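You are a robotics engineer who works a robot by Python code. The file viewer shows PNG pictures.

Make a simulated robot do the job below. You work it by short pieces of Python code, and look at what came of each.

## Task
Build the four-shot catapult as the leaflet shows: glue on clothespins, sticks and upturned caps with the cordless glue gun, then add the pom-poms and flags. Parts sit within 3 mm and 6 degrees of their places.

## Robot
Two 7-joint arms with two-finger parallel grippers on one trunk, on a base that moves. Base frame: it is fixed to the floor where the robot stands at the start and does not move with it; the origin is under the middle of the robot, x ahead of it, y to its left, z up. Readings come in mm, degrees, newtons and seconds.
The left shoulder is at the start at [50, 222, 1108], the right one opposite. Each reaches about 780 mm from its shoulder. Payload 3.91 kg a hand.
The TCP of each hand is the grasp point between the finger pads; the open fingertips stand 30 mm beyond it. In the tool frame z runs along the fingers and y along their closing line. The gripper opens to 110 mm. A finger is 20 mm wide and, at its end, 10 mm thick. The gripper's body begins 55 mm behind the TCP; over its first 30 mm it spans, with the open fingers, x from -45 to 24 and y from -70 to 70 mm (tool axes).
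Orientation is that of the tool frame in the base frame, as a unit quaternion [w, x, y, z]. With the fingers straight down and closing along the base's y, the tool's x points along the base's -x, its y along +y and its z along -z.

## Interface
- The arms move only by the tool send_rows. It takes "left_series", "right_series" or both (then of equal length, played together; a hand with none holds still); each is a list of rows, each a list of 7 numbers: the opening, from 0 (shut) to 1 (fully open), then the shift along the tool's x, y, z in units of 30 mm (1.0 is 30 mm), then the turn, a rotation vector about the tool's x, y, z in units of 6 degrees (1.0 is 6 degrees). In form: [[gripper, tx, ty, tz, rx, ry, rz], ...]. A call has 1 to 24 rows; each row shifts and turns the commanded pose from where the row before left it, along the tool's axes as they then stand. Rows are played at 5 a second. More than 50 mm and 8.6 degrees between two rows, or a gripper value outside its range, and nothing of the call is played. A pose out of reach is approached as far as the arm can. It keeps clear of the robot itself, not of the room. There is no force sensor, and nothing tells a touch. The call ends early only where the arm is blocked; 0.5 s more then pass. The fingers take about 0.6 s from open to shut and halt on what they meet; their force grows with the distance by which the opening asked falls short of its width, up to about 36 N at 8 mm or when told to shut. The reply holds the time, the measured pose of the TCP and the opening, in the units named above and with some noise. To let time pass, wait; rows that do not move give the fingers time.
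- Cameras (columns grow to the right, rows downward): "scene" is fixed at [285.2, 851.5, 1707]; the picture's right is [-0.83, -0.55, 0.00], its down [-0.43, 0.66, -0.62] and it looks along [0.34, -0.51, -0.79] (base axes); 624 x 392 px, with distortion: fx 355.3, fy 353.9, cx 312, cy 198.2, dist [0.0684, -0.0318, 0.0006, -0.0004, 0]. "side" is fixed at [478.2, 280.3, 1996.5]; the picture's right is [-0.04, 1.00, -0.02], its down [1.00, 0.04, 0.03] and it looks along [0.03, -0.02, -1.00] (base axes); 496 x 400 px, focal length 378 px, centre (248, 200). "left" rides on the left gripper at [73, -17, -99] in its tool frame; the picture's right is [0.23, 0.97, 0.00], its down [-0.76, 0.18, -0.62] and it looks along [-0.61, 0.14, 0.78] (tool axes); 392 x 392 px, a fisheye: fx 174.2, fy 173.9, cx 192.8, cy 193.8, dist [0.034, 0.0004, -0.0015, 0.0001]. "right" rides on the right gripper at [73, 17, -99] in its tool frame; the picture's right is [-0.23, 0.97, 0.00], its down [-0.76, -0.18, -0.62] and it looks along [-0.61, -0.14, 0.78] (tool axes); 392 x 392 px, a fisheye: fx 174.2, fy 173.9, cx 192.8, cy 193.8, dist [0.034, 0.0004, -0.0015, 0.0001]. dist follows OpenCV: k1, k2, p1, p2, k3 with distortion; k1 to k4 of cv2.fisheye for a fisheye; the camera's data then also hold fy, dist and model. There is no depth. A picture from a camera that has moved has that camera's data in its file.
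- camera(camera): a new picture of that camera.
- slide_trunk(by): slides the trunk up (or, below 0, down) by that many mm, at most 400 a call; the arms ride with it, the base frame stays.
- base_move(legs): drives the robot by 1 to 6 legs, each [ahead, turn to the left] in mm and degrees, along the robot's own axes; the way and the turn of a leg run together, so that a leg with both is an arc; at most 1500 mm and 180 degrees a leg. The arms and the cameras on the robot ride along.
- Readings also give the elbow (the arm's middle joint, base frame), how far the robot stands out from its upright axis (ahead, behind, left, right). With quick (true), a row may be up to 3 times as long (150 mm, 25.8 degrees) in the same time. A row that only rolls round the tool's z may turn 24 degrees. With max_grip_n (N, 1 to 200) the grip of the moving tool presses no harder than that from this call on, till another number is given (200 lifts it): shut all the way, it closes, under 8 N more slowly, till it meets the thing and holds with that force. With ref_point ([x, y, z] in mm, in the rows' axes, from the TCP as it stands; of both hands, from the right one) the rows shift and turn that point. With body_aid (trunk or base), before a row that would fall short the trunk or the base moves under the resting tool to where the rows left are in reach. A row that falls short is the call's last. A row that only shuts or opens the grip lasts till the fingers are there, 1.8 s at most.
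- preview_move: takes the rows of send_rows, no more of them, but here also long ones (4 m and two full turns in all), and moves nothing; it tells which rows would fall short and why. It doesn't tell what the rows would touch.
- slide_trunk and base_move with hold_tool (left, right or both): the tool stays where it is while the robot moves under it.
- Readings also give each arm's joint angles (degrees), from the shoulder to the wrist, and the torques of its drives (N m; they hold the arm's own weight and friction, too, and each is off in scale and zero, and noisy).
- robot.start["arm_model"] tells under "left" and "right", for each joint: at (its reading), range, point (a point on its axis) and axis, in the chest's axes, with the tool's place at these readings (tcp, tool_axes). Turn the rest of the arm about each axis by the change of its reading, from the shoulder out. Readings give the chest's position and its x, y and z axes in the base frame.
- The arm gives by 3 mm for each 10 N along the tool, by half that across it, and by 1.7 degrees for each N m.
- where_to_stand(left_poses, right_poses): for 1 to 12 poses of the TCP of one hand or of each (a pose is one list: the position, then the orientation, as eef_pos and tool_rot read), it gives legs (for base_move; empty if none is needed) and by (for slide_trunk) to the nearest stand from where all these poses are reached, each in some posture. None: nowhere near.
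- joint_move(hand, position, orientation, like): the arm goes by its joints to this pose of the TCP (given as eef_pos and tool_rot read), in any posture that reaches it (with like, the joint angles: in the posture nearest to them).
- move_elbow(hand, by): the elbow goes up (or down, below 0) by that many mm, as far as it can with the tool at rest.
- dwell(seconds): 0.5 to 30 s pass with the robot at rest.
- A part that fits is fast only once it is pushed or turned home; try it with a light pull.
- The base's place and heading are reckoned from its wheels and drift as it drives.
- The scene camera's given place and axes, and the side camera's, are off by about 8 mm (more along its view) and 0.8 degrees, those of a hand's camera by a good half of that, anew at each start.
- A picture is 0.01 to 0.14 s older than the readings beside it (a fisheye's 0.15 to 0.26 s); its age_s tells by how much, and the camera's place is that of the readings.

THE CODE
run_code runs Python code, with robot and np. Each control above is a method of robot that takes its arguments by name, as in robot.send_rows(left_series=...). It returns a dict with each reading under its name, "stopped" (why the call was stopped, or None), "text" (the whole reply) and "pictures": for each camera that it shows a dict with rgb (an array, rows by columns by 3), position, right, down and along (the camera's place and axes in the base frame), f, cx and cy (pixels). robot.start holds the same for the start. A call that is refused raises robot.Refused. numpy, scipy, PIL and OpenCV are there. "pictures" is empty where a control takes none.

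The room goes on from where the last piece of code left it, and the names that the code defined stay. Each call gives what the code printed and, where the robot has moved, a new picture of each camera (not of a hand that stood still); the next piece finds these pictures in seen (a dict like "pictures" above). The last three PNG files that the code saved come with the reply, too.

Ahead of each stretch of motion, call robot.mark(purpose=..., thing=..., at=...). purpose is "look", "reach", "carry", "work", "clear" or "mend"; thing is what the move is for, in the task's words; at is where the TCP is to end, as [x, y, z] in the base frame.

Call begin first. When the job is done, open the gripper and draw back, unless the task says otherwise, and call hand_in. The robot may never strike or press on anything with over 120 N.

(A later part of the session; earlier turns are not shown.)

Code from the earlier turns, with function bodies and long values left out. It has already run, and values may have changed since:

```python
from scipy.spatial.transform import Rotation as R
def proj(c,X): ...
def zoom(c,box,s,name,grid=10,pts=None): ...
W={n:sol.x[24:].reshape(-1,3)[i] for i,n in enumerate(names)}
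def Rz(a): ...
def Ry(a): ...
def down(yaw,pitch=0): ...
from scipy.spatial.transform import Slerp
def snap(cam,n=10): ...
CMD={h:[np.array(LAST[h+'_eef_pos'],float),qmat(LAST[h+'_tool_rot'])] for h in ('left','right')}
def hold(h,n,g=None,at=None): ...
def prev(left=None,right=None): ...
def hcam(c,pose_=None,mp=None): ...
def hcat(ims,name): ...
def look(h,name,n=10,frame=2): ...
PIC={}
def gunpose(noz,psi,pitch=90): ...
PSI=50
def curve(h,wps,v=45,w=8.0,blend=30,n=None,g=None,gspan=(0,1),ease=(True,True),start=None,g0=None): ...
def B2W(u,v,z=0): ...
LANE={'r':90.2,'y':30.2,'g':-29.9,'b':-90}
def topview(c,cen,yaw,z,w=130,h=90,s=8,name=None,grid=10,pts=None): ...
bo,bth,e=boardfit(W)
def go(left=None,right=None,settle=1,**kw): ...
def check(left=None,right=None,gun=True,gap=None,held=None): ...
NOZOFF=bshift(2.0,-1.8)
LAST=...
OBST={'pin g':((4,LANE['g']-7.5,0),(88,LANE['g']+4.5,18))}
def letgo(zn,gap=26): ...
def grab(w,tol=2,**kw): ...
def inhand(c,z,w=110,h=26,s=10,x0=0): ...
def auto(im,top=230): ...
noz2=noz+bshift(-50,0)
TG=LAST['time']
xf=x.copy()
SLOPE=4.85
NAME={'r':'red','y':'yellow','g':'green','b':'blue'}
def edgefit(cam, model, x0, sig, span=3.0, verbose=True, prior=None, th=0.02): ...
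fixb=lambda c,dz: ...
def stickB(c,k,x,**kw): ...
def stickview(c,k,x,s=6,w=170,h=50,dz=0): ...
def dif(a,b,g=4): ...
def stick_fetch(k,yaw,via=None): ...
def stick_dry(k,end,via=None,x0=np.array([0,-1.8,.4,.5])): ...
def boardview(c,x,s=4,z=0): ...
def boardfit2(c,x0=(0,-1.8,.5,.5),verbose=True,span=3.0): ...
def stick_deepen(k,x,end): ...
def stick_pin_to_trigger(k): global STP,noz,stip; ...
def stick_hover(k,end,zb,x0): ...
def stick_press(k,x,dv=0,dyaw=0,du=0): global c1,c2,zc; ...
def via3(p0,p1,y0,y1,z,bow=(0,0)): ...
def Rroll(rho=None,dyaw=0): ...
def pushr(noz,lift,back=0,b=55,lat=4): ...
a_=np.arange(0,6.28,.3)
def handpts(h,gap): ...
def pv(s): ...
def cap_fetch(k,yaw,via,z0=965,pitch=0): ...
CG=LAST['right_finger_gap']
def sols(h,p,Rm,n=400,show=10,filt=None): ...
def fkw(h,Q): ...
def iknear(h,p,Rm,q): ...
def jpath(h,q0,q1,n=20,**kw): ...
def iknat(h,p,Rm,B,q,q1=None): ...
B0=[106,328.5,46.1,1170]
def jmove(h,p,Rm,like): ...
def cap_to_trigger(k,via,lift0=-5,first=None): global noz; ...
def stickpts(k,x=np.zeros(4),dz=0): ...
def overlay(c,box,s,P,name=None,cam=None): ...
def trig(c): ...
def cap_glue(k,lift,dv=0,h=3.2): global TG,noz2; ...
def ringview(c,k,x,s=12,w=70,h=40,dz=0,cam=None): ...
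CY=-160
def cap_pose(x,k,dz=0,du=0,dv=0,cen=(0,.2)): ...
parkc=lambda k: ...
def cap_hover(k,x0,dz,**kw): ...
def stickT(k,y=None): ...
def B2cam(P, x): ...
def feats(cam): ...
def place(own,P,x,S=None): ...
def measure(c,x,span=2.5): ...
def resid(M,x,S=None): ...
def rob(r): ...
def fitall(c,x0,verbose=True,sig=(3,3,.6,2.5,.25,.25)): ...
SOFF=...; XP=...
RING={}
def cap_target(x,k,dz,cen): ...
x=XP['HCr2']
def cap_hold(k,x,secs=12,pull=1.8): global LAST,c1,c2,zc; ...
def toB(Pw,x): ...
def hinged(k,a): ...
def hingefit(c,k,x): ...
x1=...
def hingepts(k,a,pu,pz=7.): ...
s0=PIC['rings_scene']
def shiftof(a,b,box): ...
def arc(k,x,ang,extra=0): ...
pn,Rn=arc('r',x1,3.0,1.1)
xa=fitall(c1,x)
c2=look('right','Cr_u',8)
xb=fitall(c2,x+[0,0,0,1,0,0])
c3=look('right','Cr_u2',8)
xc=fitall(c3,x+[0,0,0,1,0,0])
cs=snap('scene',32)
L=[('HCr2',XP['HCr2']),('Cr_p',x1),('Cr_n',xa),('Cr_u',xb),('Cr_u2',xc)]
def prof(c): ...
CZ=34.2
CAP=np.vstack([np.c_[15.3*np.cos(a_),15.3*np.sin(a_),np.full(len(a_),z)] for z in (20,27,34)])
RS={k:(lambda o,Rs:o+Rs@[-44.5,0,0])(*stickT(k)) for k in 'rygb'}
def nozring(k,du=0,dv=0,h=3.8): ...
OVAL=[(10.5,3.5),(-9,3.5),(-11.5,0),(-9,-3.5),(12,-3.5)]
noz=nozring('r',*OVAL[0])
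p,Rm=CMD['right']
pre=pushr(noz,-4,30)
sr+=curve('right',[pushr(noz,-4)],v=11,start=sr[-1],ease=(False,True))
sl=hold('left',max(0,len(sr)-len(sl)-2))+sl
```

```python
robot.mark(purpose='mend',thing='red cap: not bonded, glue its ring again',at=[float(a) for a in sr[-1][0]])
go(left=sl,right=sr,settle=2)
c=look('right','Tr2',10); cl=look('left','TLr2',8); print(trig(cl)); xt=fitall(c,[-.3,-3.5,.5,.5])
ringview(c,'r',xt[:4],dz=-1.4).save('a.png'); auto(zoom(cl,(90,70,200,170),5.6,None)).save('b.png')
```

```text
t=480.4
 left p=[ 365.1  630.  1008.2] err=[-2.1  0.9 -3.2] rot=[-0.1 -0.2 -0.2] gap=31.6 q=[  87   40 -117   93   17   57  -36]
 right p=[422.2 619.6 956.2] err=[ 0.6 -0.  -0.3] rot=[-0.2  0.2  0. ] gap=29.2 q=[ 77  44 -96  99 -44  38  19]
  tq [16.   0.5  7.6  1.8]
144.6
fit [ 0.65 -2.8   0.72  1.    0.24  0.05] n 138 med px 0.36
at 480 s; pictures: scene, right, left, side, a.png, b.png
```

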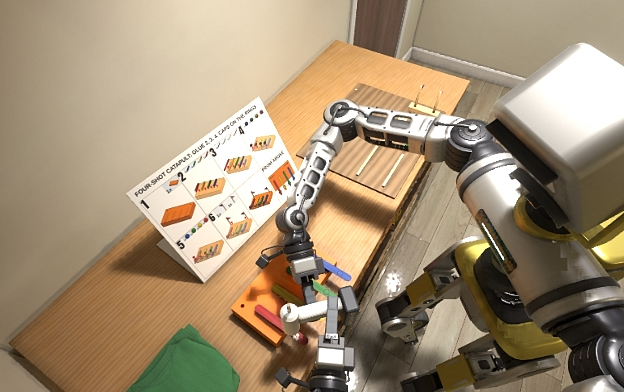

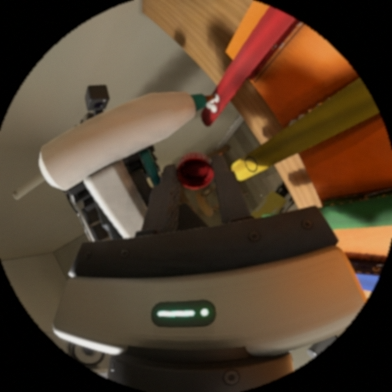

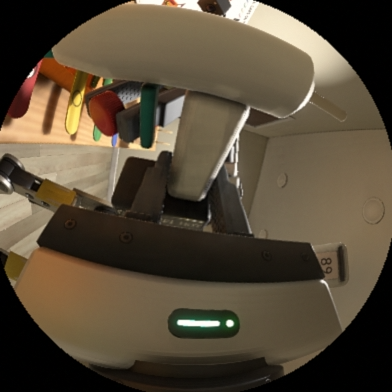

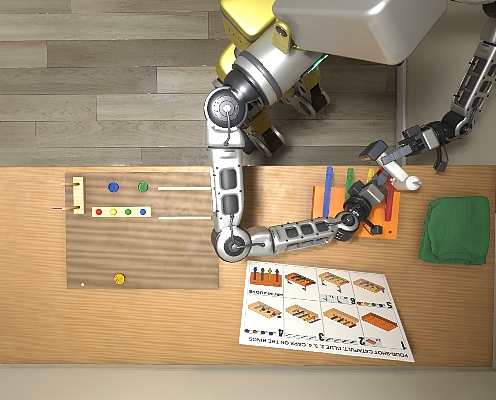

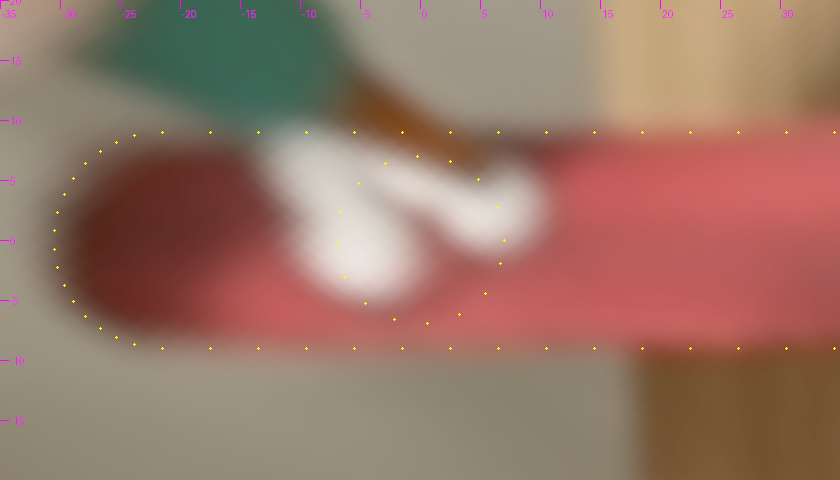

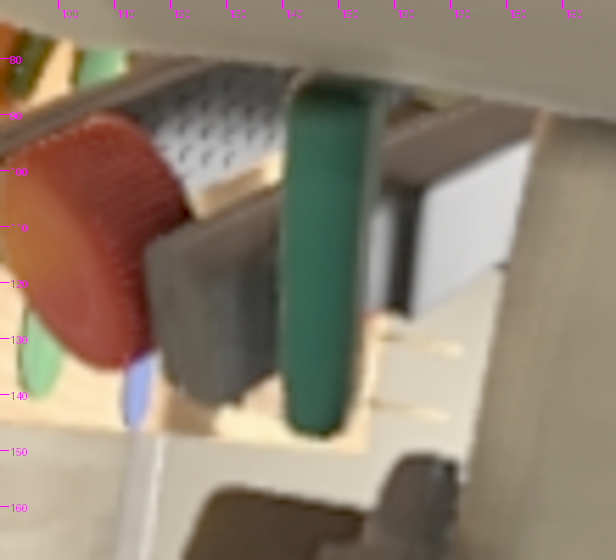

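```python
def cap_glue(k,lift):
    global TG,noz2
    robot.mark(purpose='work',thing='glue gun: glue on the ring of the '+NAME[k]+' stick',at=[float(a) for a in pushr(noz,lift)[0]])
    go(right=curve('right',[pushr(noz,lift)],v=5))
    t=trig(look('left','tl',3)); print('trigger at',round(t,1))
    if t<156: raise RuntimeError('trigger not pressed far enough')
    way=[nozring(k,a,b) for a,b in OVAL[1:]]; noz2=way[-1]
    go(left=curve('left',[gunpose(n_,PSI) for n_ in way],v=5,blend=0),right=curve('right',[pushr(n_,lift) for n_ in way],v=5,blend=0),settle=0); TG=LAST['time']
    print('trigger at',round(trig(look('left','tl',3)),1))
    c=look('right','G'+k,8); xt=fitall(c,[-.3,-3.5,.5,0]); ringview(c,k,xt[:4],dz=RS[k][2]-23.8).save('a.png')
DEFL=1.5
def cap_target(x,k,dz,cen,defl=DEFL,follow=0):
    # hand's pose with the cap flat on the stick opened by defl; follow=1: also at that lower place
    sl_=SLOPE+SOFF[k][4]-defl; Rm=Rz(bth+x[2])@Ry(sl_+x[5])@Rz(-bth-x[2])@down(CY); pv_=np.array([43,RING[k][1],7.])
    P=pv_+Ry(-defl*follow)@(RING[k]-pv_)
    return B2cam((P+[0,0,dz])[None],x)[0]-Rm@np.array([*cen,CZ]),Rm
def cap_hover(k,x0,cen,dz=2.5):
    hov,Rp_=cap_target(x0,k,dz,cen); top=hov+[0,0,22]
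    p,Rm=CMD['right']; lat=Rz(PSI)[:,1]
    sr=curve('right',[(p-3*lat+[0,0,-11],None),(p-20*lat+[0,0,-6],None)],v=[8,13],blend=4,ease=(True,False))
    sl=hold('left',1)+curve('left',[gunpose(noz2+[0,0,2],PSI),gunpose(noz2+[-12,12,26],PSI),gunpose(noz2+[-75,45,65],PSI),parkc(k)],v=[2,20,40,40],ease=(False,True))
    Rm2=Slerp([0,1],R.from_matrix([Rm,Rp_]))(.85).as_matrix()
    sr+=curve('right',[(top+[4,-10,4],Rm2),(hov+[0,0,9],Rp_),(hov,None)],v=[22,14,9],w=8.4,start=sr[-1],blend=8,ease=(False,True))
    for a,b in ((0,3),(3,6),(6,9),(9,12),(12,40)): check(sl[min(a,len(sl)-1):b],sr[a:b],gap=CG,held=CAP)
    robot.mark(purpose='carry',thing=NAME[k]+' cap',at=[float(a) for a in hov-[0,0,dz]])
    return sl,sr
cap_glue('r',8.0)
XC=np.array([0,-3.4,.63,1.0,.15,-.33]); CEN=(-.5,.2)
sl,sr=cap_hover('r',XC,CEN)
```

```text
t=481.5
 right p=[421.9 619.6 967.1] err=[ 0.3 -0.  -1.4] rot=[-0.4  0.  -0.2] gap=29.2 q=[ 79  44 -96 100 -44  39  21]
  tq [18.7  0.8  9.1  2.6]
trigger at 157.2
t=484.2
 left p=[ 366.1  623.6 1009. ] err=[-2.5  1.5 -2.3] rot=[-0.1 -0.4 -0. ] gap=31.6 q=[  86   40 -116   94   17   55  -36]
 right p=[422.6 612.7 966.9] err=[-0.4  0.1 -1.5] rot=[-0.3  0.1  0. ] gap=29.2 q=[ 78  46 -96 101 -45  39  20]
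  tq [17.8  1.2  8.6  2.9]
trigger at 158.5
fit [ 0.62 -2.6   0.3   1.52  0.69  0.07] n 168 med px 0.36
3 rows {'l below': (52, 0), 'l pin g': (89, 0), 'l pin r': (24, 0), 'l pin y': (50, 0), 'l stick b': (65, 0), 'l stick g': (46, 0), 'l stick y': (35, 0), 'l stick r': (0, 0), 'r below': (49, 2), 'r pin g': (29, 1), 'r pin r': (65, 1), 'r pin y': (39, 2), 'r pin b': (39, 2), 'r stick b': (30, 2), 'r stick g': (20, 1), 'r stick y': (18, 2), 'r stick r': (47, 1), 'hands': (8, 0, array([  7., -30.,   2.]))}
3 rows {'l below': (93, 0), 'l pin r': (59, 0), 'l pin y': (87, 0), 'l stick g': (83, 0), 'l stick y': (67, 0), 'l stick r': (29, 0), 'r below': (52, 0), 'r pin g': (32, 0), 'r pin r': (56, 2), 'r pin y': (33, 2), 'r pin b': (37, 0), 'r stick b': (28, 0), 'r stick g': (23, 0), 'r stick y': (18, 2), 'r stick r': (41, 2), 'hands': (38, 0, array([ 10., -26.,  30.]))}
3 rows {'r below': (57, 0), 'r pin g': (64, 0), 'r pin r': (41, 2), 'r pin y': (32, 0), 'r pin b': (76, 0), 'r stick b': (67, 0), 'r stick g': (53, 0), 'r stick y': (18, 0), 'r stick r': (26, 2), 'hands': (84, 2, array([-26., -72., -55.]))}
3 rows {'r below': (61, 0), 'r pin g': (85, 0), 'r pin r': (29, 2), 'r pin y': (40, 0), 'r stick g': (72, 0), 'r stick y': (23, 2), 'r stick r': (12, 2), 'hands': (50, 2, array([-26., -72., -77.]))}
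2 rows {'r below': (62, 1), 'r pin g': (92, 1), 'r pin r': (21, 1), 'r pin y': (36, 1), 'r stick g': (81, 1), 'r stick y': (20, 1), 'r stick r': (0, 1), 'hands': (49, 1, array([-26., -72., -99.]))}
at 484 s; pictures: scene, right, left, side, a.png
```

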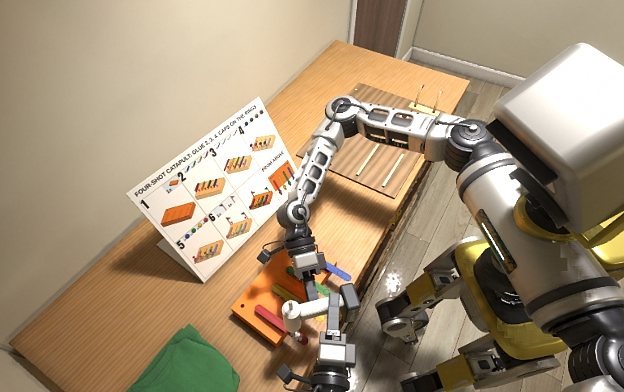

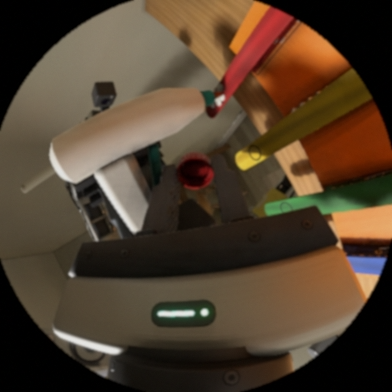

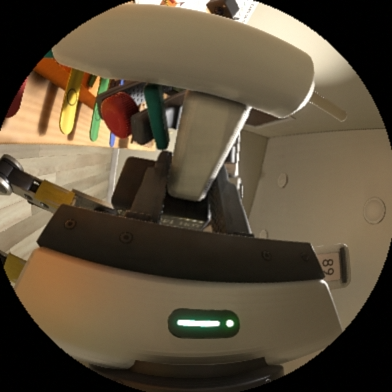

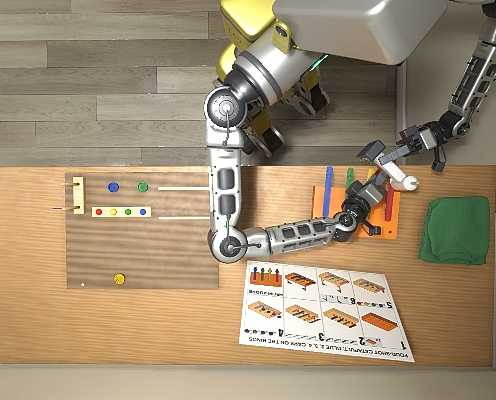

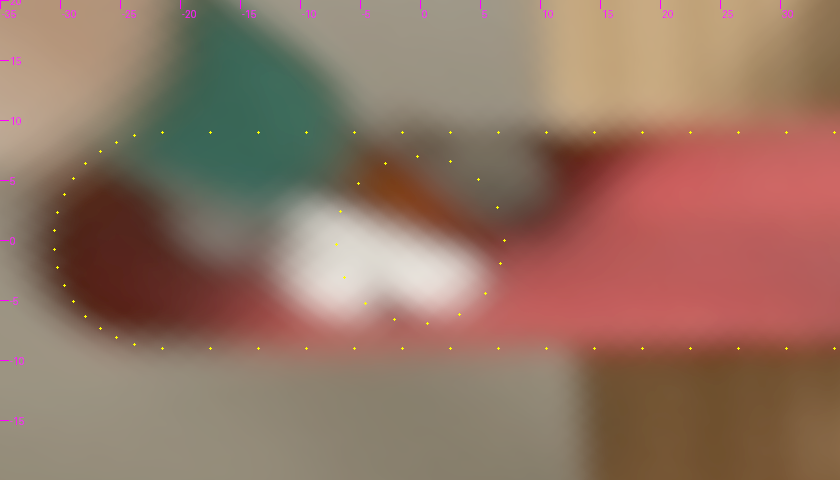

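```python
def tippx(c,k):
    a=c['f32']; uv=proj(hcam(c),[c['cmd'][0]+c['cmd'][1]@([0,0,CZ]+Rz(CY+180).T@[-27,0,0]*[1,-1,1])])[0]
    sat=(a.max(2)-a.min(2))[:,189:196].mean(1); return sat
def cap_set(k,x0,cen):
    global x,xf
    c=look('right','HC'+k,8); xf=fitall(c,x0)
    t0,Rp=cap_target(xf,k,0,cen); tp,_=cap_target(xf,k,-.8,cen,follow=1); print('to contact',(t0-CMD['right'][0]).round(1),'to press',(tp-CMD['right'][0]).round(1))
    if not -6<t0[2]-CMD['right'][0][2]<0: raise RuntimeError('height')
    robot.mark(purpose='work',thing=NAME[k]+' cap: press on the glue',at=[float(a) for a in tp])
    go(right=[(t0+[0,0,-.3],Rp,0),(tp,Rp,0)],settle=0); print('glue age',round(LAST['time']-TG,1))
def cap_state(k,name,x0):
    c=look('right',name,10); x_=fitall(c,x0); cb_=toB(c['cmd'][0]+c['cmd'][1]@[*CEN,CZ],x_)[0]
    print(name,'cap bottom - ring',(cb_-RING[k]).round(1),'held back %.1f'%(xf[3]-x_[3])); return c,x_,cb_-RING[k]
go(left=sl,right=sr,settle=2)
cap_set('r',XC,CEN)
LAST=robot.dwell(seconds=12)
c1,x1,d1=cap_state('r','Cr_p2',xf-[0,0,0,.8,0,0])
p_=prof(c1); print('tip',np.interp(-p_[188:191].max()/2,-p_[189:199],np.arange(189,199)),'model shut',proj(hcam(c1),B2cam(hingepts('r',0,43),x1))[:,1].max()+1.2,'model open',proj(hcam(c1),B2cam(hingepts('r',DEFL,43),x1))[:,1].max()+1.2)
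hcat([overlay(k_,(172,135,218,200),6,B2cam(hingepts('r',a,43),x_)) for k_,x_,a in ((PIC['HCr'],xf,0),(c1,x1,DEFL))],'a.png')
```

```text
t=487.5
 left p=[ 239.3  677.  1096.8] err=[-2.5  0.7 -1.7] rot=[-0.1 -0.2 -0.2] gap=31.6 q=[ 104   68 -122  110    8   67  -21]
 right p=[423.2 678.  936.8] err=[-0.4  0.  -0.6] rot=[ 0.  -0.   0.3] gap=29.2 q=[ 107    2 -125   75  -59   62   86]
  tq [18.6  3.   4.7 -2. ]
fit [-0.84 -3.87  0.36  1.61  0.13 -0.42] n 283 med px 0.18
to contact [-0.5 -0.1 -2. ] to press [-0.9 -0.1 -4.8]
t=488.2
 right p=[421.5 677.6 933.7] err=[-1.3 -0.3  1.1] rot=[ 0.1 -0.   0.3] gap=29.2 q=[ 107    1 -125   76  -59   62   86]
  tq [17.7  1.   3.8 -1.3]
glue age 4.0
fit [-0.8  -3.81  0.28  0.41  0.1  -0.37] n 274 med px 0.18
Cr_p2 cap bottom - ring [-0.6 -0.2 -1.6] held back 1.2
tip 194.14165603128487 model shut 196.0258556436493 model open 194.51574176969234
at 500 s; pictures: scene, right, left, side, a.png
```

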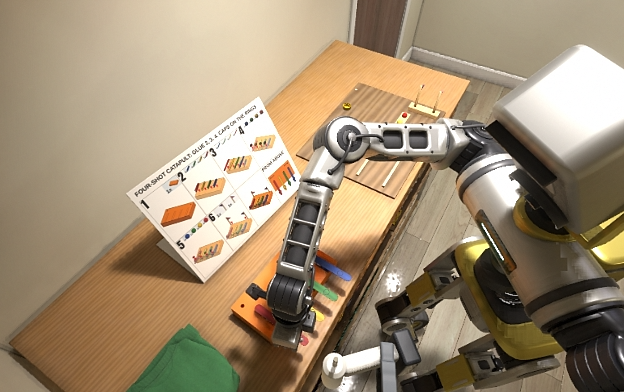

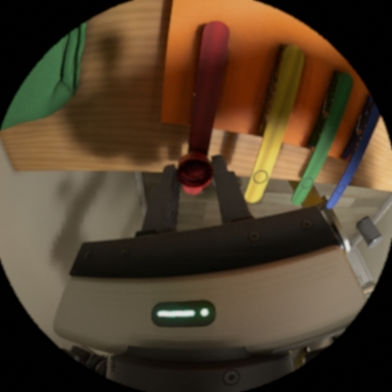

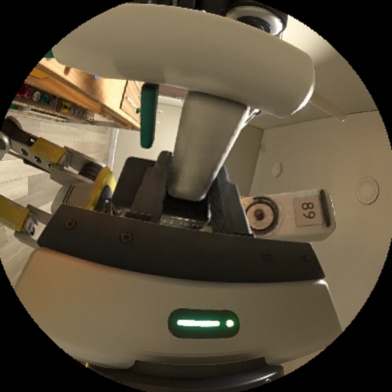

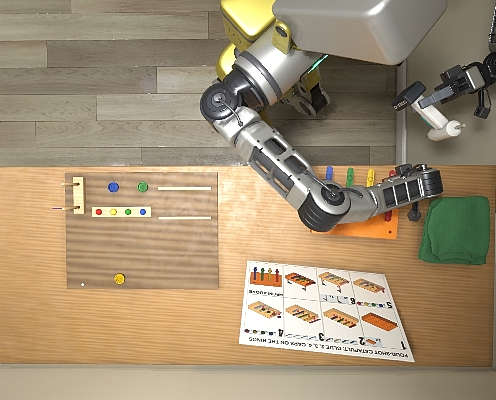

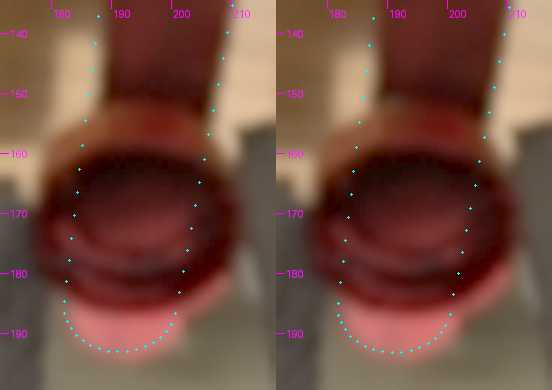

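```python
def tipy(c):
    a=c['f32']; p_=(a.max(2)-a.min(2))[:,189:195].mean(1); return float(np.interp(-(p_[188:191].max()+p_[198:201].mean())/2,-p_[190:200],np.arange(190,200)))
def arc(k,x,ang,extra=0):
    pv_=B2cam(np.array([[43,LANE[k],7.]]),x)[0]; A=Rz(bth+x[2])@Ry(ang)@Rz(-bth-x[2]); p,Rm=CMD['right']
    return pv_+A@(p-pv_)+[0,0,extra],A@Rm
def cap_test(k,c1,x1,ang,pull=1.6):
    global pn,Rn
    pn,Rn=arc(k,x1,ang,xf[3]-x1[3]); pu=pn+[0,0,pull]
    robot.mark(purpose='work',thing=NAME[k]+' cap: check the bond with a light pull',at=[float(a) for a in pu])
    go(right=curve('right',[(pn,Rn),(pu,Rn)],v=1.7,blend=0,ease=False),settle=3)
    c2,x2,d2=cap_state(k,'C%s_u'%k,xf); print('tip',round(tipy(c1),2),'->',round(tipy(c2),2))
    hcat([zoom(dif(c1,c2),(60,0,392,240),1.8,None,grid=0)]+[auto(zoom(k_,(170,140,225,205),5,None)) for k_ in (c1,c2)],'a.png'); return c2,x2
c2,x2=cap_test('r',c1,x1,1.55)
```

```text
t=501.4
 right p=[424.5 678.5 937. ] err=[ 0.4  0.6 -0.4] rot=[-0.   0.  -0.1] gap=29.2 q=[ 107    2 -124   75  -58   63   85]
  tq [20.5  2.5  5.6 -2.7]
fit [-0.24 -3.48  0.75  1.99  0.19 -0.4 ] n 283 med px 0.18
Cr_u cap bottom - ring [0.1 0.2 1.5] held back -0.4
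tip 193.86 -> 194.07
at 501 s; pictures: scene, side, a.png
```

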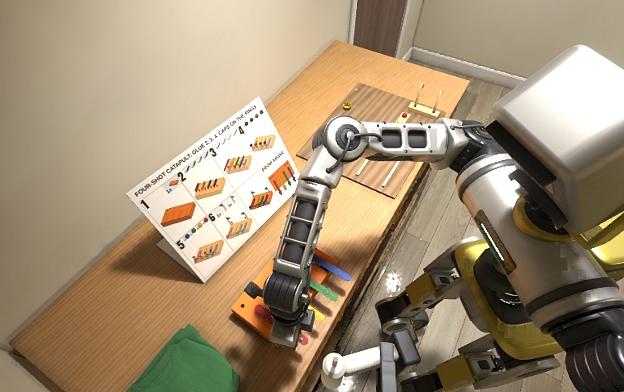

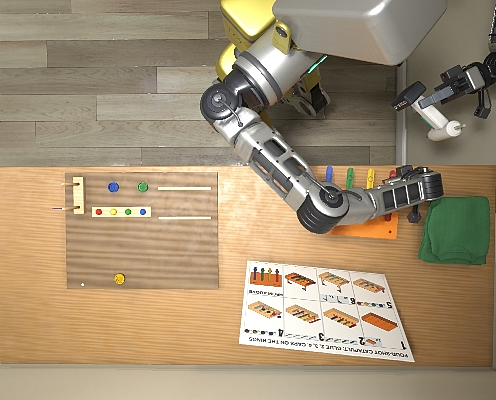

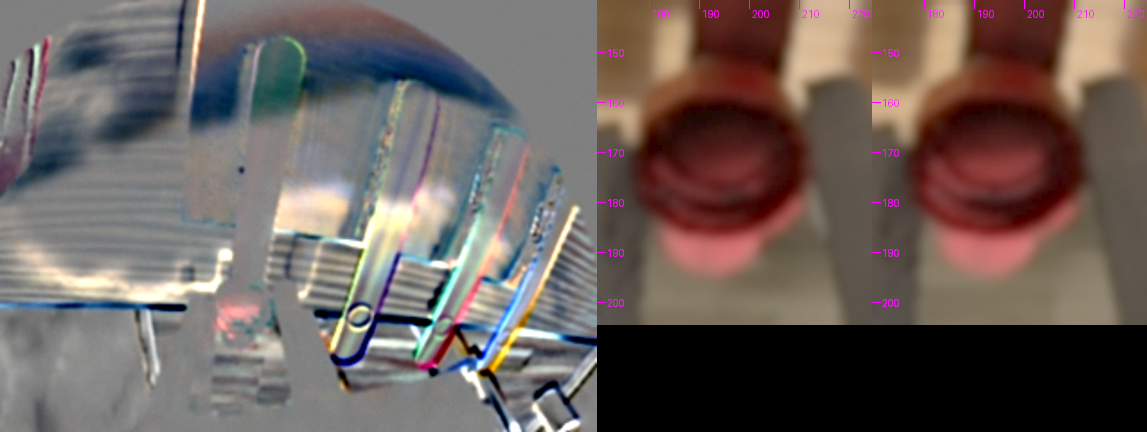

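```python
go(right=curve('right',[(CMD['right'][0]+[0,0,1.6],None)],v=1.7,ease=False),settle=3)
c3,x3,d3=cap_state('r','Cr_u2',xf); print(tipy(c2),tipy(c3))
hcat([zoom(dif(c2,c3),(60,0,392,240),1.8,None,grid=0)]+[auto(zoom(k_,(170,140,225,205),5,None)) for k_ in (c2,c3)],'a.png')
```

```text
t=502.3
 right p=[424.2 678.1 937.7] err=[ 0.1  0.2 -1.3] rot=[-0.1  0.1 -0.1] gap=29.2 q=[ 107    2 -124   75  -58   63   85]
  tq [21.8  2.   6.1 -2.6]
fit [-0.02 -3.39  1.04  3.    0.16 -0.09] n 290 med px 0.20
Cr_u2 cap bottom - ring [0.2 0.5 1.8] held back -1.4
194.07095552633723 194.23087683938132
at 502 s; pictures: scene, side, a.png
```

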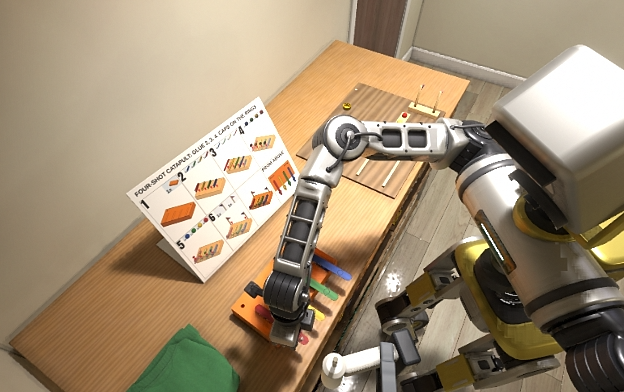

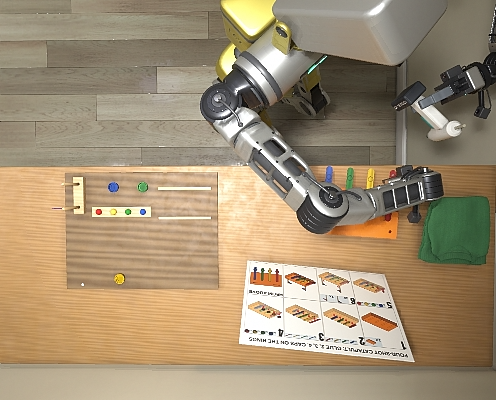

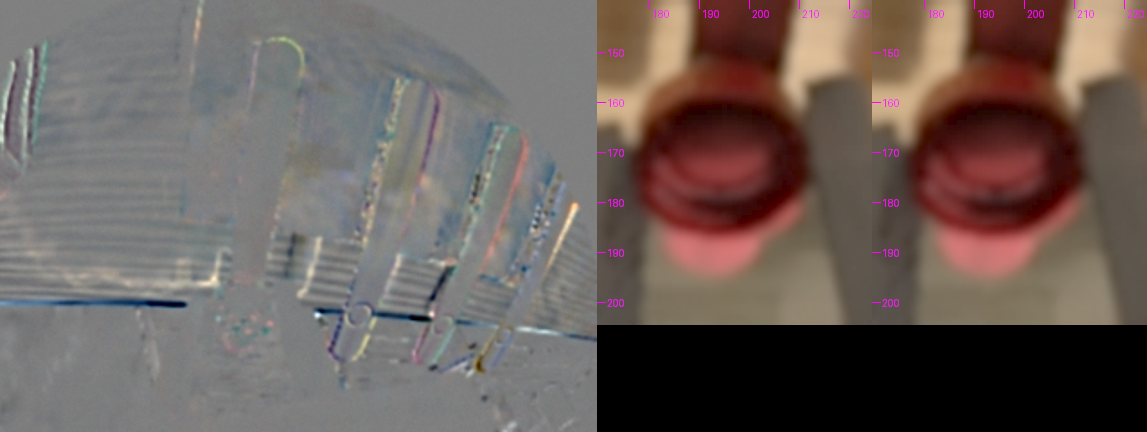

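```python
robot.mark(purpose='clear',thing='red cap',at=[float(a) for a in CMD['right'][0]+[0,0,30]])
letgo(CMD['right'][0][2]-2.6,39)
OBST['cap r']=((-46,75,22),(-15,106,39))
c,xr,d=cap_state('r','Cr_rel',xf); print(tipy(c))
hcat([auto(inhand(c,20,50,50,7)),ringview(c,'r',xr[:4],s=7,w=90,h=50,dz=-1.4+14.5)],'a.png')
print(W['ycap'])
for yaw,pitch in ((-130,0),(-160,0),(-200,10),(-215,15)):
    pk=np.r_[W['ycap'][:2],881.]; p=CMD['right'][0]
    s=curve('right',[(np.r_[p[:2],975],None),((600,250,985),down((yaw-160)/2)),(np.r_[pk[:2],945],down(yaw,pitch)),(pk,None)],v=[22,48,48,18],w=8.4,blend=40)
    print(yaw,pitch,len(s),pv(s)['text'][:200],iknat('right',pk+[0,0,64],down(yaw,pitch),B0,[97,91,-139,30,-52,70,-72]))
```

```text
t=503.1
 right p=[424.1 677.  934.7] err=[ 0.  -0.9 -1.7] rot=[ 0.1 -0.1 -0.2] gap=29.2 q=[ 107    2 -125   75  -58   63   85]
  tq [19.8  3.5  5.  -2.3]
t=503.7
 right p=[424.4 677.  934.8] err=[ 0.3 -0.9 -1.6] rot=[ 0.2  0.1 -0.1] gap=39.2 q=[ 107    2 -124   75  -58   63   85]
  tq [18.8  1.7  5.  -2.5]
fit [-0.58 -3.7   0.86  1.31 -0.03 -0.41] n 291 med px 0.18
Cr_rel cap bottom - ring [0.6 0.4 1.6] held back 0.3
193.78383627135432
[ 769.91441831 -109.08091282  860.39554768]
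-130 0 25 every row is in reach (array([  97,   98, -105,   37,  -84,   84,  -66]), 0.0)
-160 0 25 every row is in reach (array([  97,   98, -105,   37,  -84,   84,  -36]), 0.0)
-200 10 25 right hand would fall short: row 20, 21, 22, 23, 24 (row 20: the arm is stretched; short by 11.0 mm and 1.0 degrees; no clear posture reaches the last pose from here; it does with the tool turned by [ (array([  97,   80, -180,   10,  -10,   89,  -13]), 10.1)
-215 15 25 right hand would fall short: row 20, 21, 22, 23, 24 (row 20: the arm is stretched; short by 31.0 mm and 3.0 degrees; no clear posture reaches the last pose from here; it does with the tool turned by [ (array([  97,   81, -180,   10,   -7,   92,    1]), 22.8)
at 504 s; pictures: scene, right, side, a.png
```

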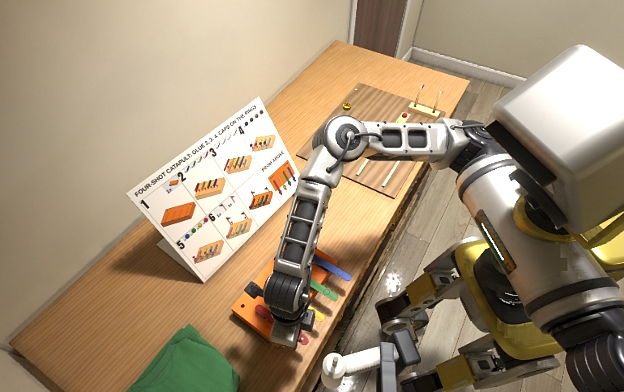

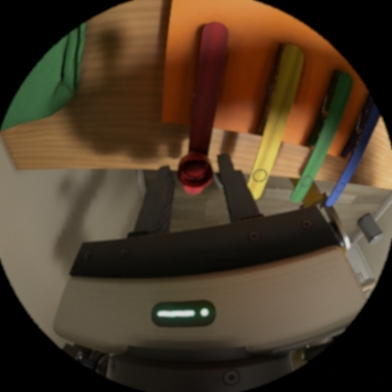

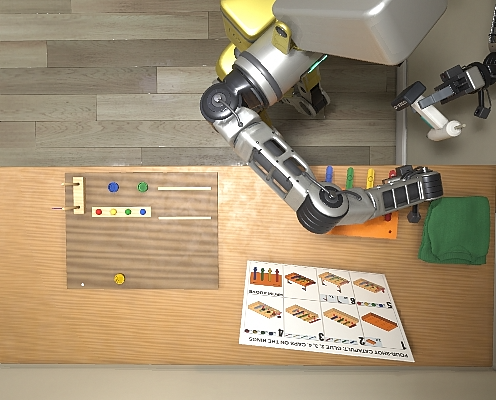

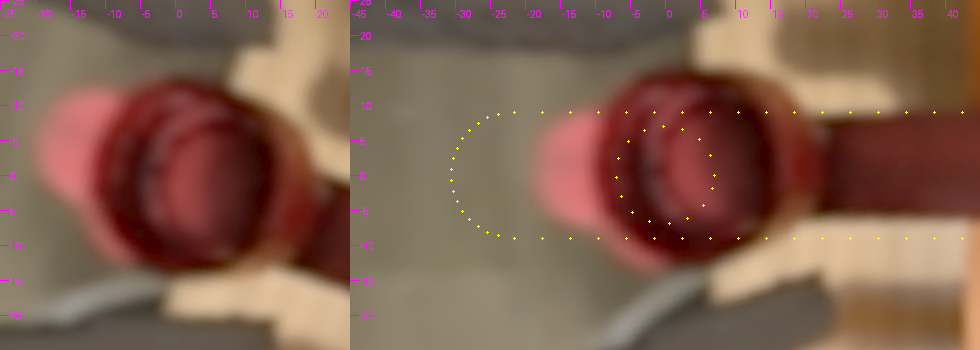

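```python
def cap_fetch(k,yaw,via,z0=975,zmid=945):
    pk=np.r_[W[k+'cap'][:2],881.]; p=CMD['right'][0]
    s=curve('right',[(np.r_[p[:2],z0],None)]+via+[(np.r_[pk[:2],zmid],down(yaw)),(pk+[0,0,28],None)],v=[20]+[48]*len(via)+[40,18],w=8.4,blend=30,g=46/110,gspan=(.25,.6))
    check(None,s); r=pv(s); print(r['text'][:250])
    if r['text'][:9]!='every row': raise RuntimeError('reach')
    robot.mark(purpose='reach',thing=NAME[k]+' cap',at=[float(a) for a in pk])
    return s
s=cap_fetch('y',-135,[((610,250,985),down(-145))])
go(right=s,settle=2)
c=look('right','Cy',8)
def capfit(c,cen,ztop_,cam=None,r0=15.0):
    # outline of a standing cap: far half of the rim, near half of the bottom edge
    cam=cam or hcam(c); d=cam['position'][:2]-cen[:2]; a0=np.arctan2(d[1],d[0]); a=a0+np.radians(np.arange(0,360,10)); N=np.c_[np.cos(a),np.sin(a),0*a]; near=np.cos(a-a0)>15/np.linalg.norm(d)
    m=lambda x:(np.r_[x[:2],0]+x[4]*N+np.where(near,x[2]-x[3],x[2])[:,None]*[0,0,1],N)
    return edgefit(cam,m,np.r_[cen[:2],ztop_,14.5,r0],np.array([5,5,.8,1,.3]),span=4)
xc_=capfit(c,W['ycap'],863)
auto(topview(hcam(c),xc_[:2],45,xc_[2],70,60,8)).save('a.png')
```

```text
25 rows {'r leaflet': (83, 13), 'r below': (34, 24), 'r pin g': (51, 4), 'r pin r': (29, 0), 'r pin y': (35, 0), 'r pin b': (51, 5), 'r stick b': (43, 5), 'r stick g': (42, 4), 'r stick y': (19, 0), 'r stick r': (12, 0), 'r cap r': (0, 0), 'hands': (50, 1, array([-26., -72., -66.]))}
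every row is in reach
t=509.8
 right p=[ 772.6 -108.4  909.2] err=[2.7 0.7 0.2] rot=[0.  0.  0.2] gap=45.1 q=[ 121   96 -137   32  -78   79  -63]
  tq [  1.2 -10.5   3.8  -0.4]
fit [ 769.25 -109.96  862.92   11.59   12.93] n 36 / 36 med px 0.22
at 510 s; pictures: scene, right, side, a.png
```

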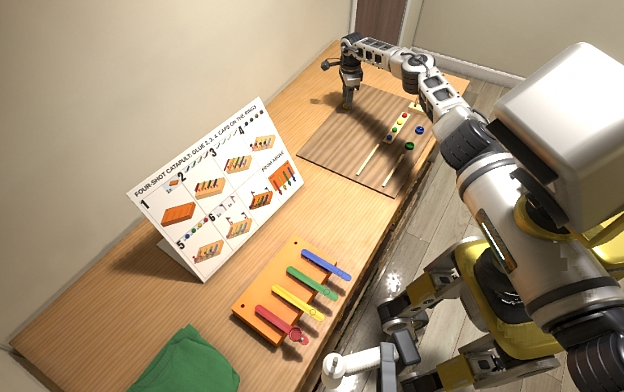

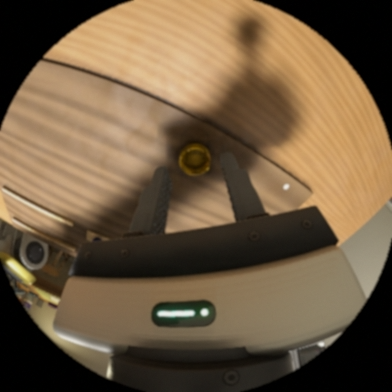

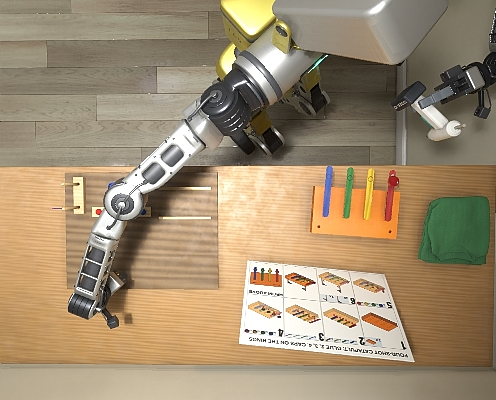

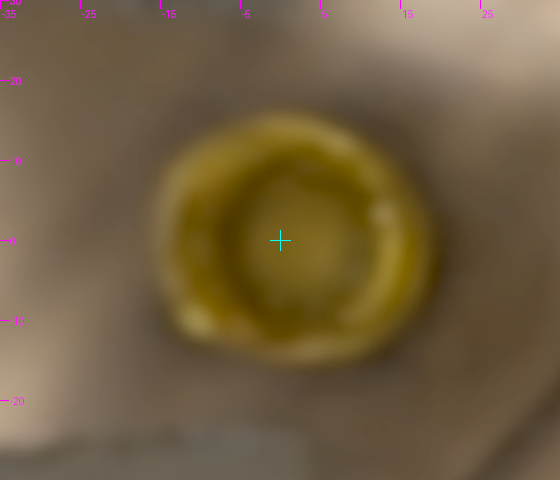

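```python
pk=np.r_[xc_[:2]-.7*Rz(45)[:2,0],882.]
s=curve('right',[(pk+[0,0,12],None),(pk,None)],v=[12,7],blend=0,ease=False,g=38/110,gspan=(0,.6)); print(pv(s)['text'])
go(right=s,settle=1); grab(29.3,tol=2.5); CG=LAST['right_finger_gap']
c=look('right','Cy3',10)
hcat([auto(inhand(k_,20,50,50,8)) for k_ in (PIC['Cr3'],c)],'a.png')
hcat([auto(zoom(k_,(170,140,225,205),7,None)) for k_ in (PIC['Cr3'],c)],'b.png')
```

```text
every row is in reach
t=510.9
 right p=[ 768.6 -111.   880.9] err=[-0.2 -0.5 -1.1] rot=[0. 0. 0.] gap=38.4 q=[ 105   91 -148   29  -51   71  -68]
  tq [ 2.4 -5.7  2.8 -4. ]
t=511.4
 right p=[ 768.8 -110.9  881.1] err=[ 0.  -0.4 -0.9] rot=[-0.1 -0.   0. ] gap=29.4 q=[ 105   91 -148   29  -51   71  -68]
  tq [ 3.  -4.3  2.5 -2.9]
at 511 s; pictures: scene, right, side, a.png, b.png
```

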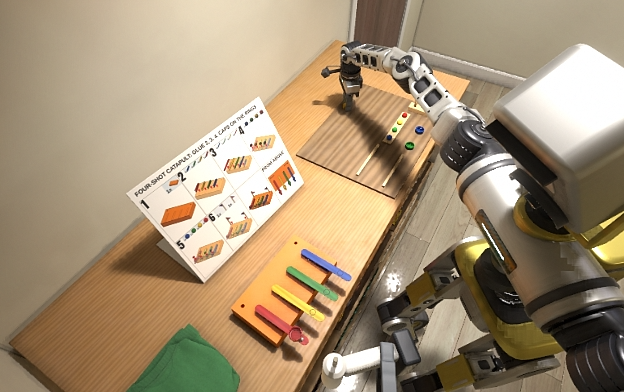

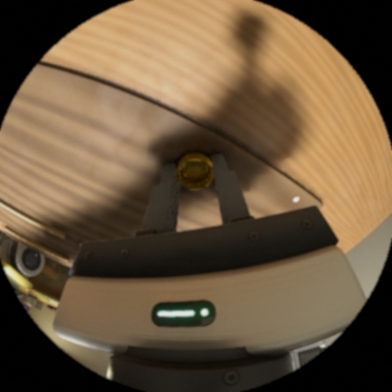

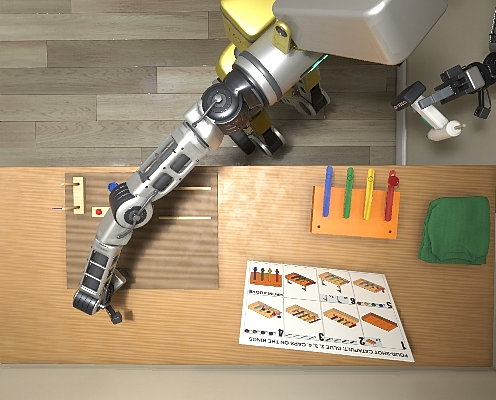

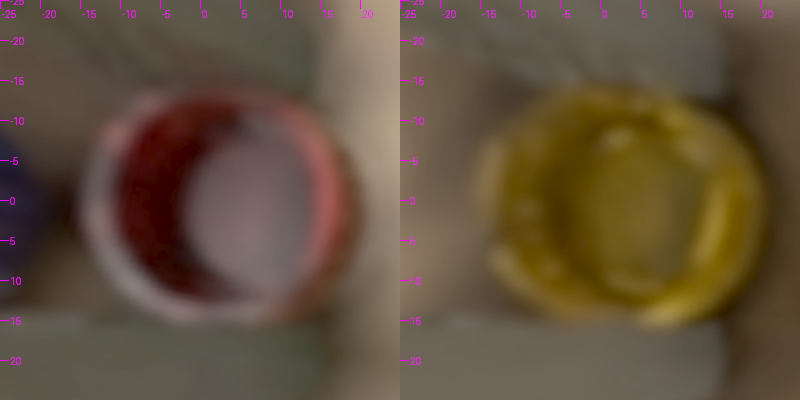

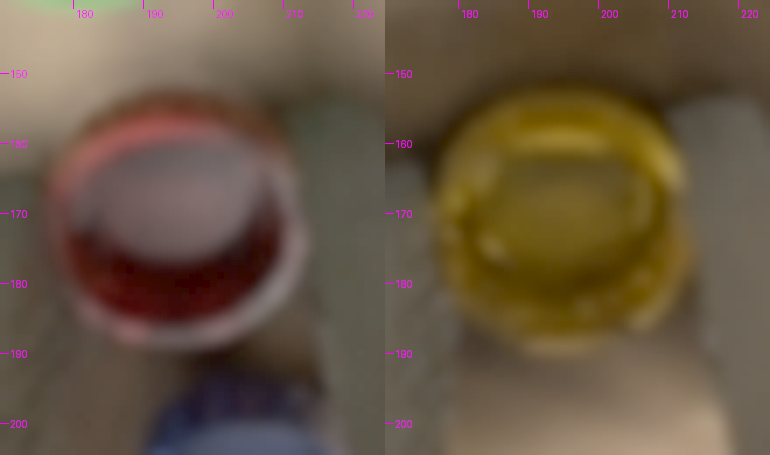

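```python
def cap_to_trigger(k,via,lift0=-4,first=None):
    global noz
    noz=nozring(k,*OVAL[0]); pre=pushr(noz,lift0,32)
    wp=(first or [])+via+[(pre[0]-45*Rz(PSI)[:,1]+[0,0,24],pre[1]),pre,pushr(noz,lift0)]
    sr=curve('right',wp,v=[22]*len(first or [])+[46]*(1+len(via))+[24,12],w=8.3,blend=22)
    sl=curve('left',[gunpose(noz+[-40,20,62],PSI),gunpose(noz+[0,0,32],PSI),gunpose(noz,PSI)],v=[30,24,12])
    sl=hold('left',max(0,len(sr)-len(sl)-3))+sl
    check(sl,sr,gap=CG,held=CAP); r=prev(sl,sr)
    if r['text'][:9]!='every row': raise RuntimeError('reach')
    robot.mark(purpose='carry',thing=NAME[k]+' cap, by way of the glue gun trigger',at=[float(a) for a in sr[-1][0]])
    return sl,sr
p,Rm=CMD['right']
sl,sr=cap_to_trigger('y',[((600,230,1005),Slerp([0,1],R.from_matrix([Rm,Rroll()]))(.5).as_matrix())],first=[(p+[-8,6,50],None)])
```

```text
23 rows {'l below': (54, 19), 'l pin g': (55, 19), 'l pin r': (55, 19), 'l pin y': (26, 22), 'l pin b': (91, 22), 'l stick b': (49, 22), 'l stick g': (41, 19), 'l stick y': (1, 22), 'l stick r': (40, 22), 'l cap r': (28, 19), 'r leaflet': (80, 10), 'r below': (14, 0), 'r pin g': (40, 22), 'r pin y': (62, 22), 'r pin b': (27, 22), 'r stick b': (19, 22), 'r stick g': (17, 22), 'r stick y': (42, 22), 'r stick r': (92, 22), 'r cap r': (83, 22), 'hands': (15, 22, array([  7., -30.,  -1.]))}
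every row is in reach
at 511 s; pictures: scene, side
```

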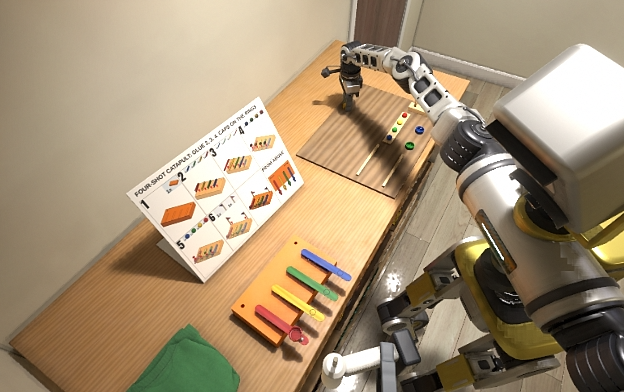

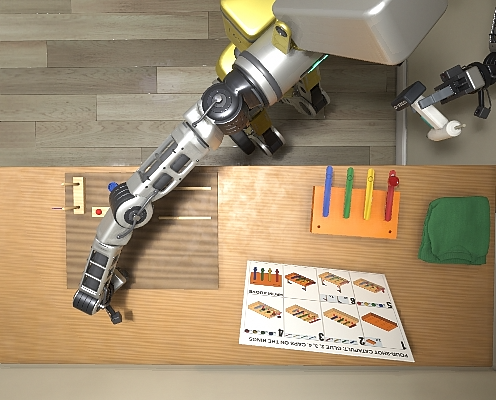

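```python
def cap_arrive(k):
    global xt
    c=look('right','T'+k,10); cl=look('left','TL'+k,10); print('trigger',trig(cl)); xt=fitall(c,[-.3,-3.5,.7,.5])
    hcat([ringview(c,k,xt[:4],dz=RS[k][2]-23.8,s=8),auto(inhand(c,20,50,40,8))],'a.png')
    hcat([auto(zoom(k_,(90,80,170,155),7,None)) for k_ in (PIC['TLr2'],cl)],'b.png')
go(left=sl,right=sr,settle=2); cap_arrive('y')
```

```text
t=517.1
 left p=[ 364.4  568.3 1010.8] err=[-2.6  1.5 -2.9] rot=[-0.1 -0.2 -0.2] gap=31.6 q=[  85   39 -115  104   18   45  -38]
 right p=[422.4 556.4 959.2] err=[ 1.  -0.9  0.5] rot=[ 0.  -0.1 -0.1] gap=29.4 q=[  90   54 -113  111  -32   32    8]
  tq [13.9 -0.5  6.7  1.1]
trigger 144.89999999999998
fit [-1.52 -2.02  0.82 -1.01  0.57  0.69] n 185 med px 0.36
at 517 s; pictures: scene, right, left, side, a.png, b.png
```

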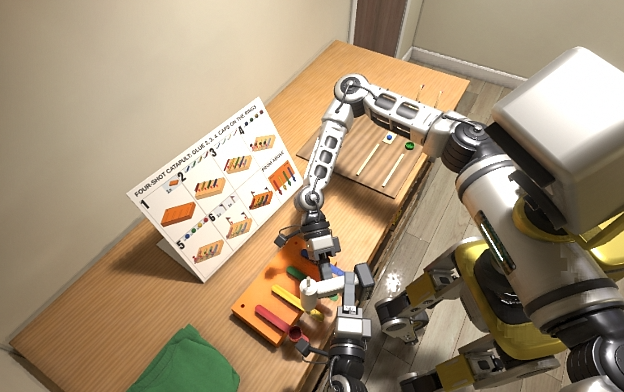

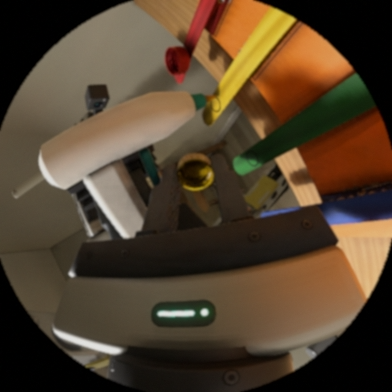

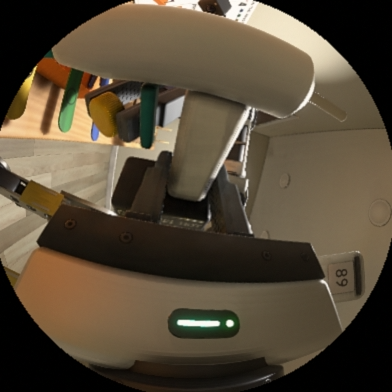

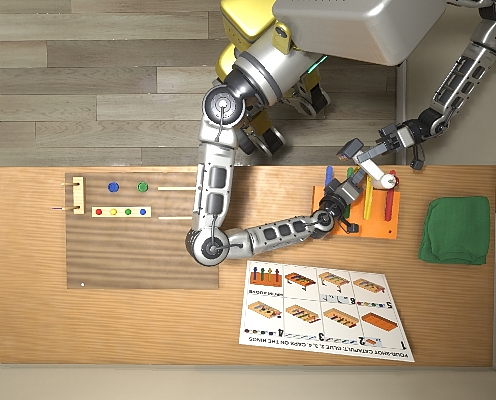

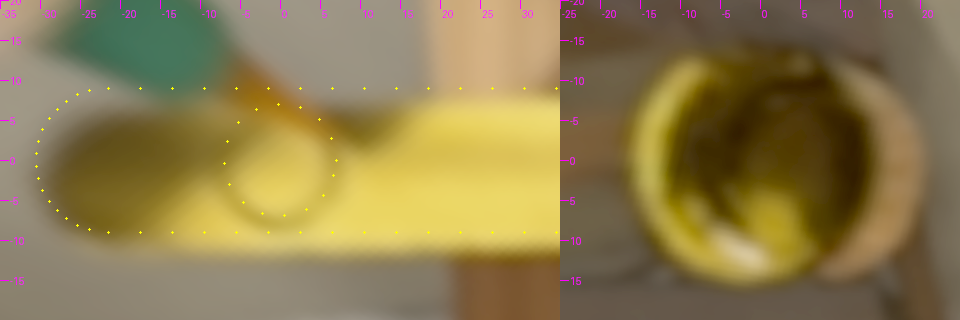

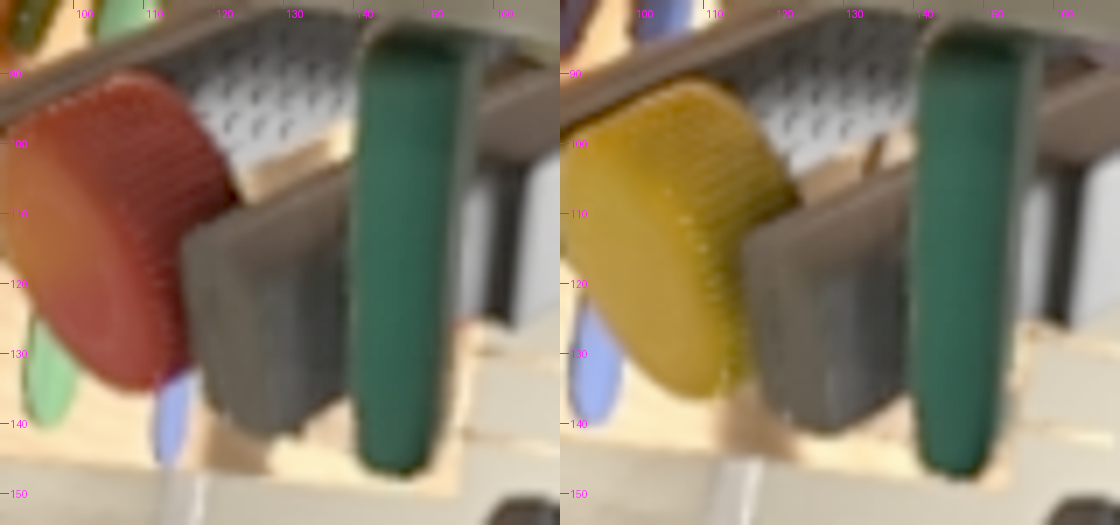

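```python
RS['y'][2]+=.8; RS['y'][1]+=.6; RING['y'][2]=24.2; CZ=34.0; CEN=(-1.6,.2)
cap_glue('y',7.5)
XC=np.array([-.4,-3.5,.8,1.0,.15,-.25])
sl,sr=cap_hover('y',XC,CEN,dz=3)
```

```text
t=518.2
 right p=[421.5 557.4 970.3] err=[0.1 0.1 0.1] rot=[-0.2 -0.1 -0. ] gap=29.4 q=[  92   54 -113  112  -32   33    9]
  tq [16.   0.8  8.3  2.4]
trigger at 157.1
t=520.9
 left p=[ 366.   561.2 1012.3] err=[-2.4  0.8 -2.1] rot=[-0.1 -0.4 -0. ] gap=31.6 q=[  84   38 -114  104   18   43  -39]
 right p=[423.6 549.7 970.6] err=[ 0.8 -1.2 -0.3] rot=[-0.1 -0.1 -0.2] gap=29.4 q=[  92   55 -114  113  -32   33    8]
  tq [16.  -0.6  8.   1.8]
trigger at 160.6
fit [-1.48 -2.04  0.82 -0.36  0.52  0.59] n 195 med px 0.27
3 rows {'l below': (55, 0), 'l pin g': (51, 0), 'l pin r': (59, 0), 'l pin y': (25, 0), 'l pin b': (89, 0), 'l stick b': (48, 0), 'l stick g': (37, 0), 'l stick y': (1, 0), 'l stick r': (45, 0), 'l cap r': (34, 0), 'r below': (51, 1), 'r pin g': (40, 2), 'r pin y': (67, 1), 'r pin b': (31, 2), 'r stick b': (23, 2), 'r stick g': (20, 2), 'r stick y': (50, 1), 'r cap r': (91, 1), 'hands': (8, 0, array([  7., -30.,   2.]))}
3 rows {'l below': (96, 0), 'l pin g': (88, 0), 'l pin r': (73, 0), 'l pin y': (59, 0), 'l stick b': (85, 0), 'l stick g': (67, 0), 'l stick y': (32, 0), 'l stick r': (50, 0), 'l cap r': (39, 0), 'r below': (54, 0), 'r pin g': (34, 2), 'r pin y': (59, 2), 'r pin b': (33, 0), 'r stick b': (25, 0), 'r stick g': (20, 2), 'r stick y': (45, 2), 'r stick r': (94, 2), 'r cap r': (84, 2), 'hands': (38, 0, array([ 10., -26.,  31.]))}
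3 rows {'r below': (58, 0), 'r pin g': (33, 0), 'r pin r': (80, 2), 'r pin y': (43, 2), 'r pin b': (64, 0), 'r stick b': (52, 0), 'r stick g': (20, 0), 'r stick y': (29, 2), 'r stick r': (65, 2), 'r cap r': (54, 2), 'hands': (86, 2, array([-26., -72., -55.]))}
3 rows {'r below': (61, 0), 'r pin g': (41, 2), 'r pin r': (54, 2), 'r pin y': (29, 2), 'r pin b': (83, 0), 'r stick b': (71, 0), 'r stick g': (24, 2), 'r stick y': (14, 2), 'r stick r': (35, 2), 'r cap r': (25, 2), 'hands': (52, 2, array([-26., -72., -77.]))}
2 rows {'r below': (64, 1), 'r pin g': (36, 1), 'r pin r': (47, 1), 'r pin y': (21, 1), 'r pin b': (89, 1), 'r stick b': (79, 1), 'r stick g': (19, 1), 'r stick y': (0, 1), 'r stick r': (28, 1), 'r cap r': (22, 0), 'hands': (50, 0, array([-26., -72., -94.]))}
at 521 s; pictures: scene, right, left, side, a.png
```

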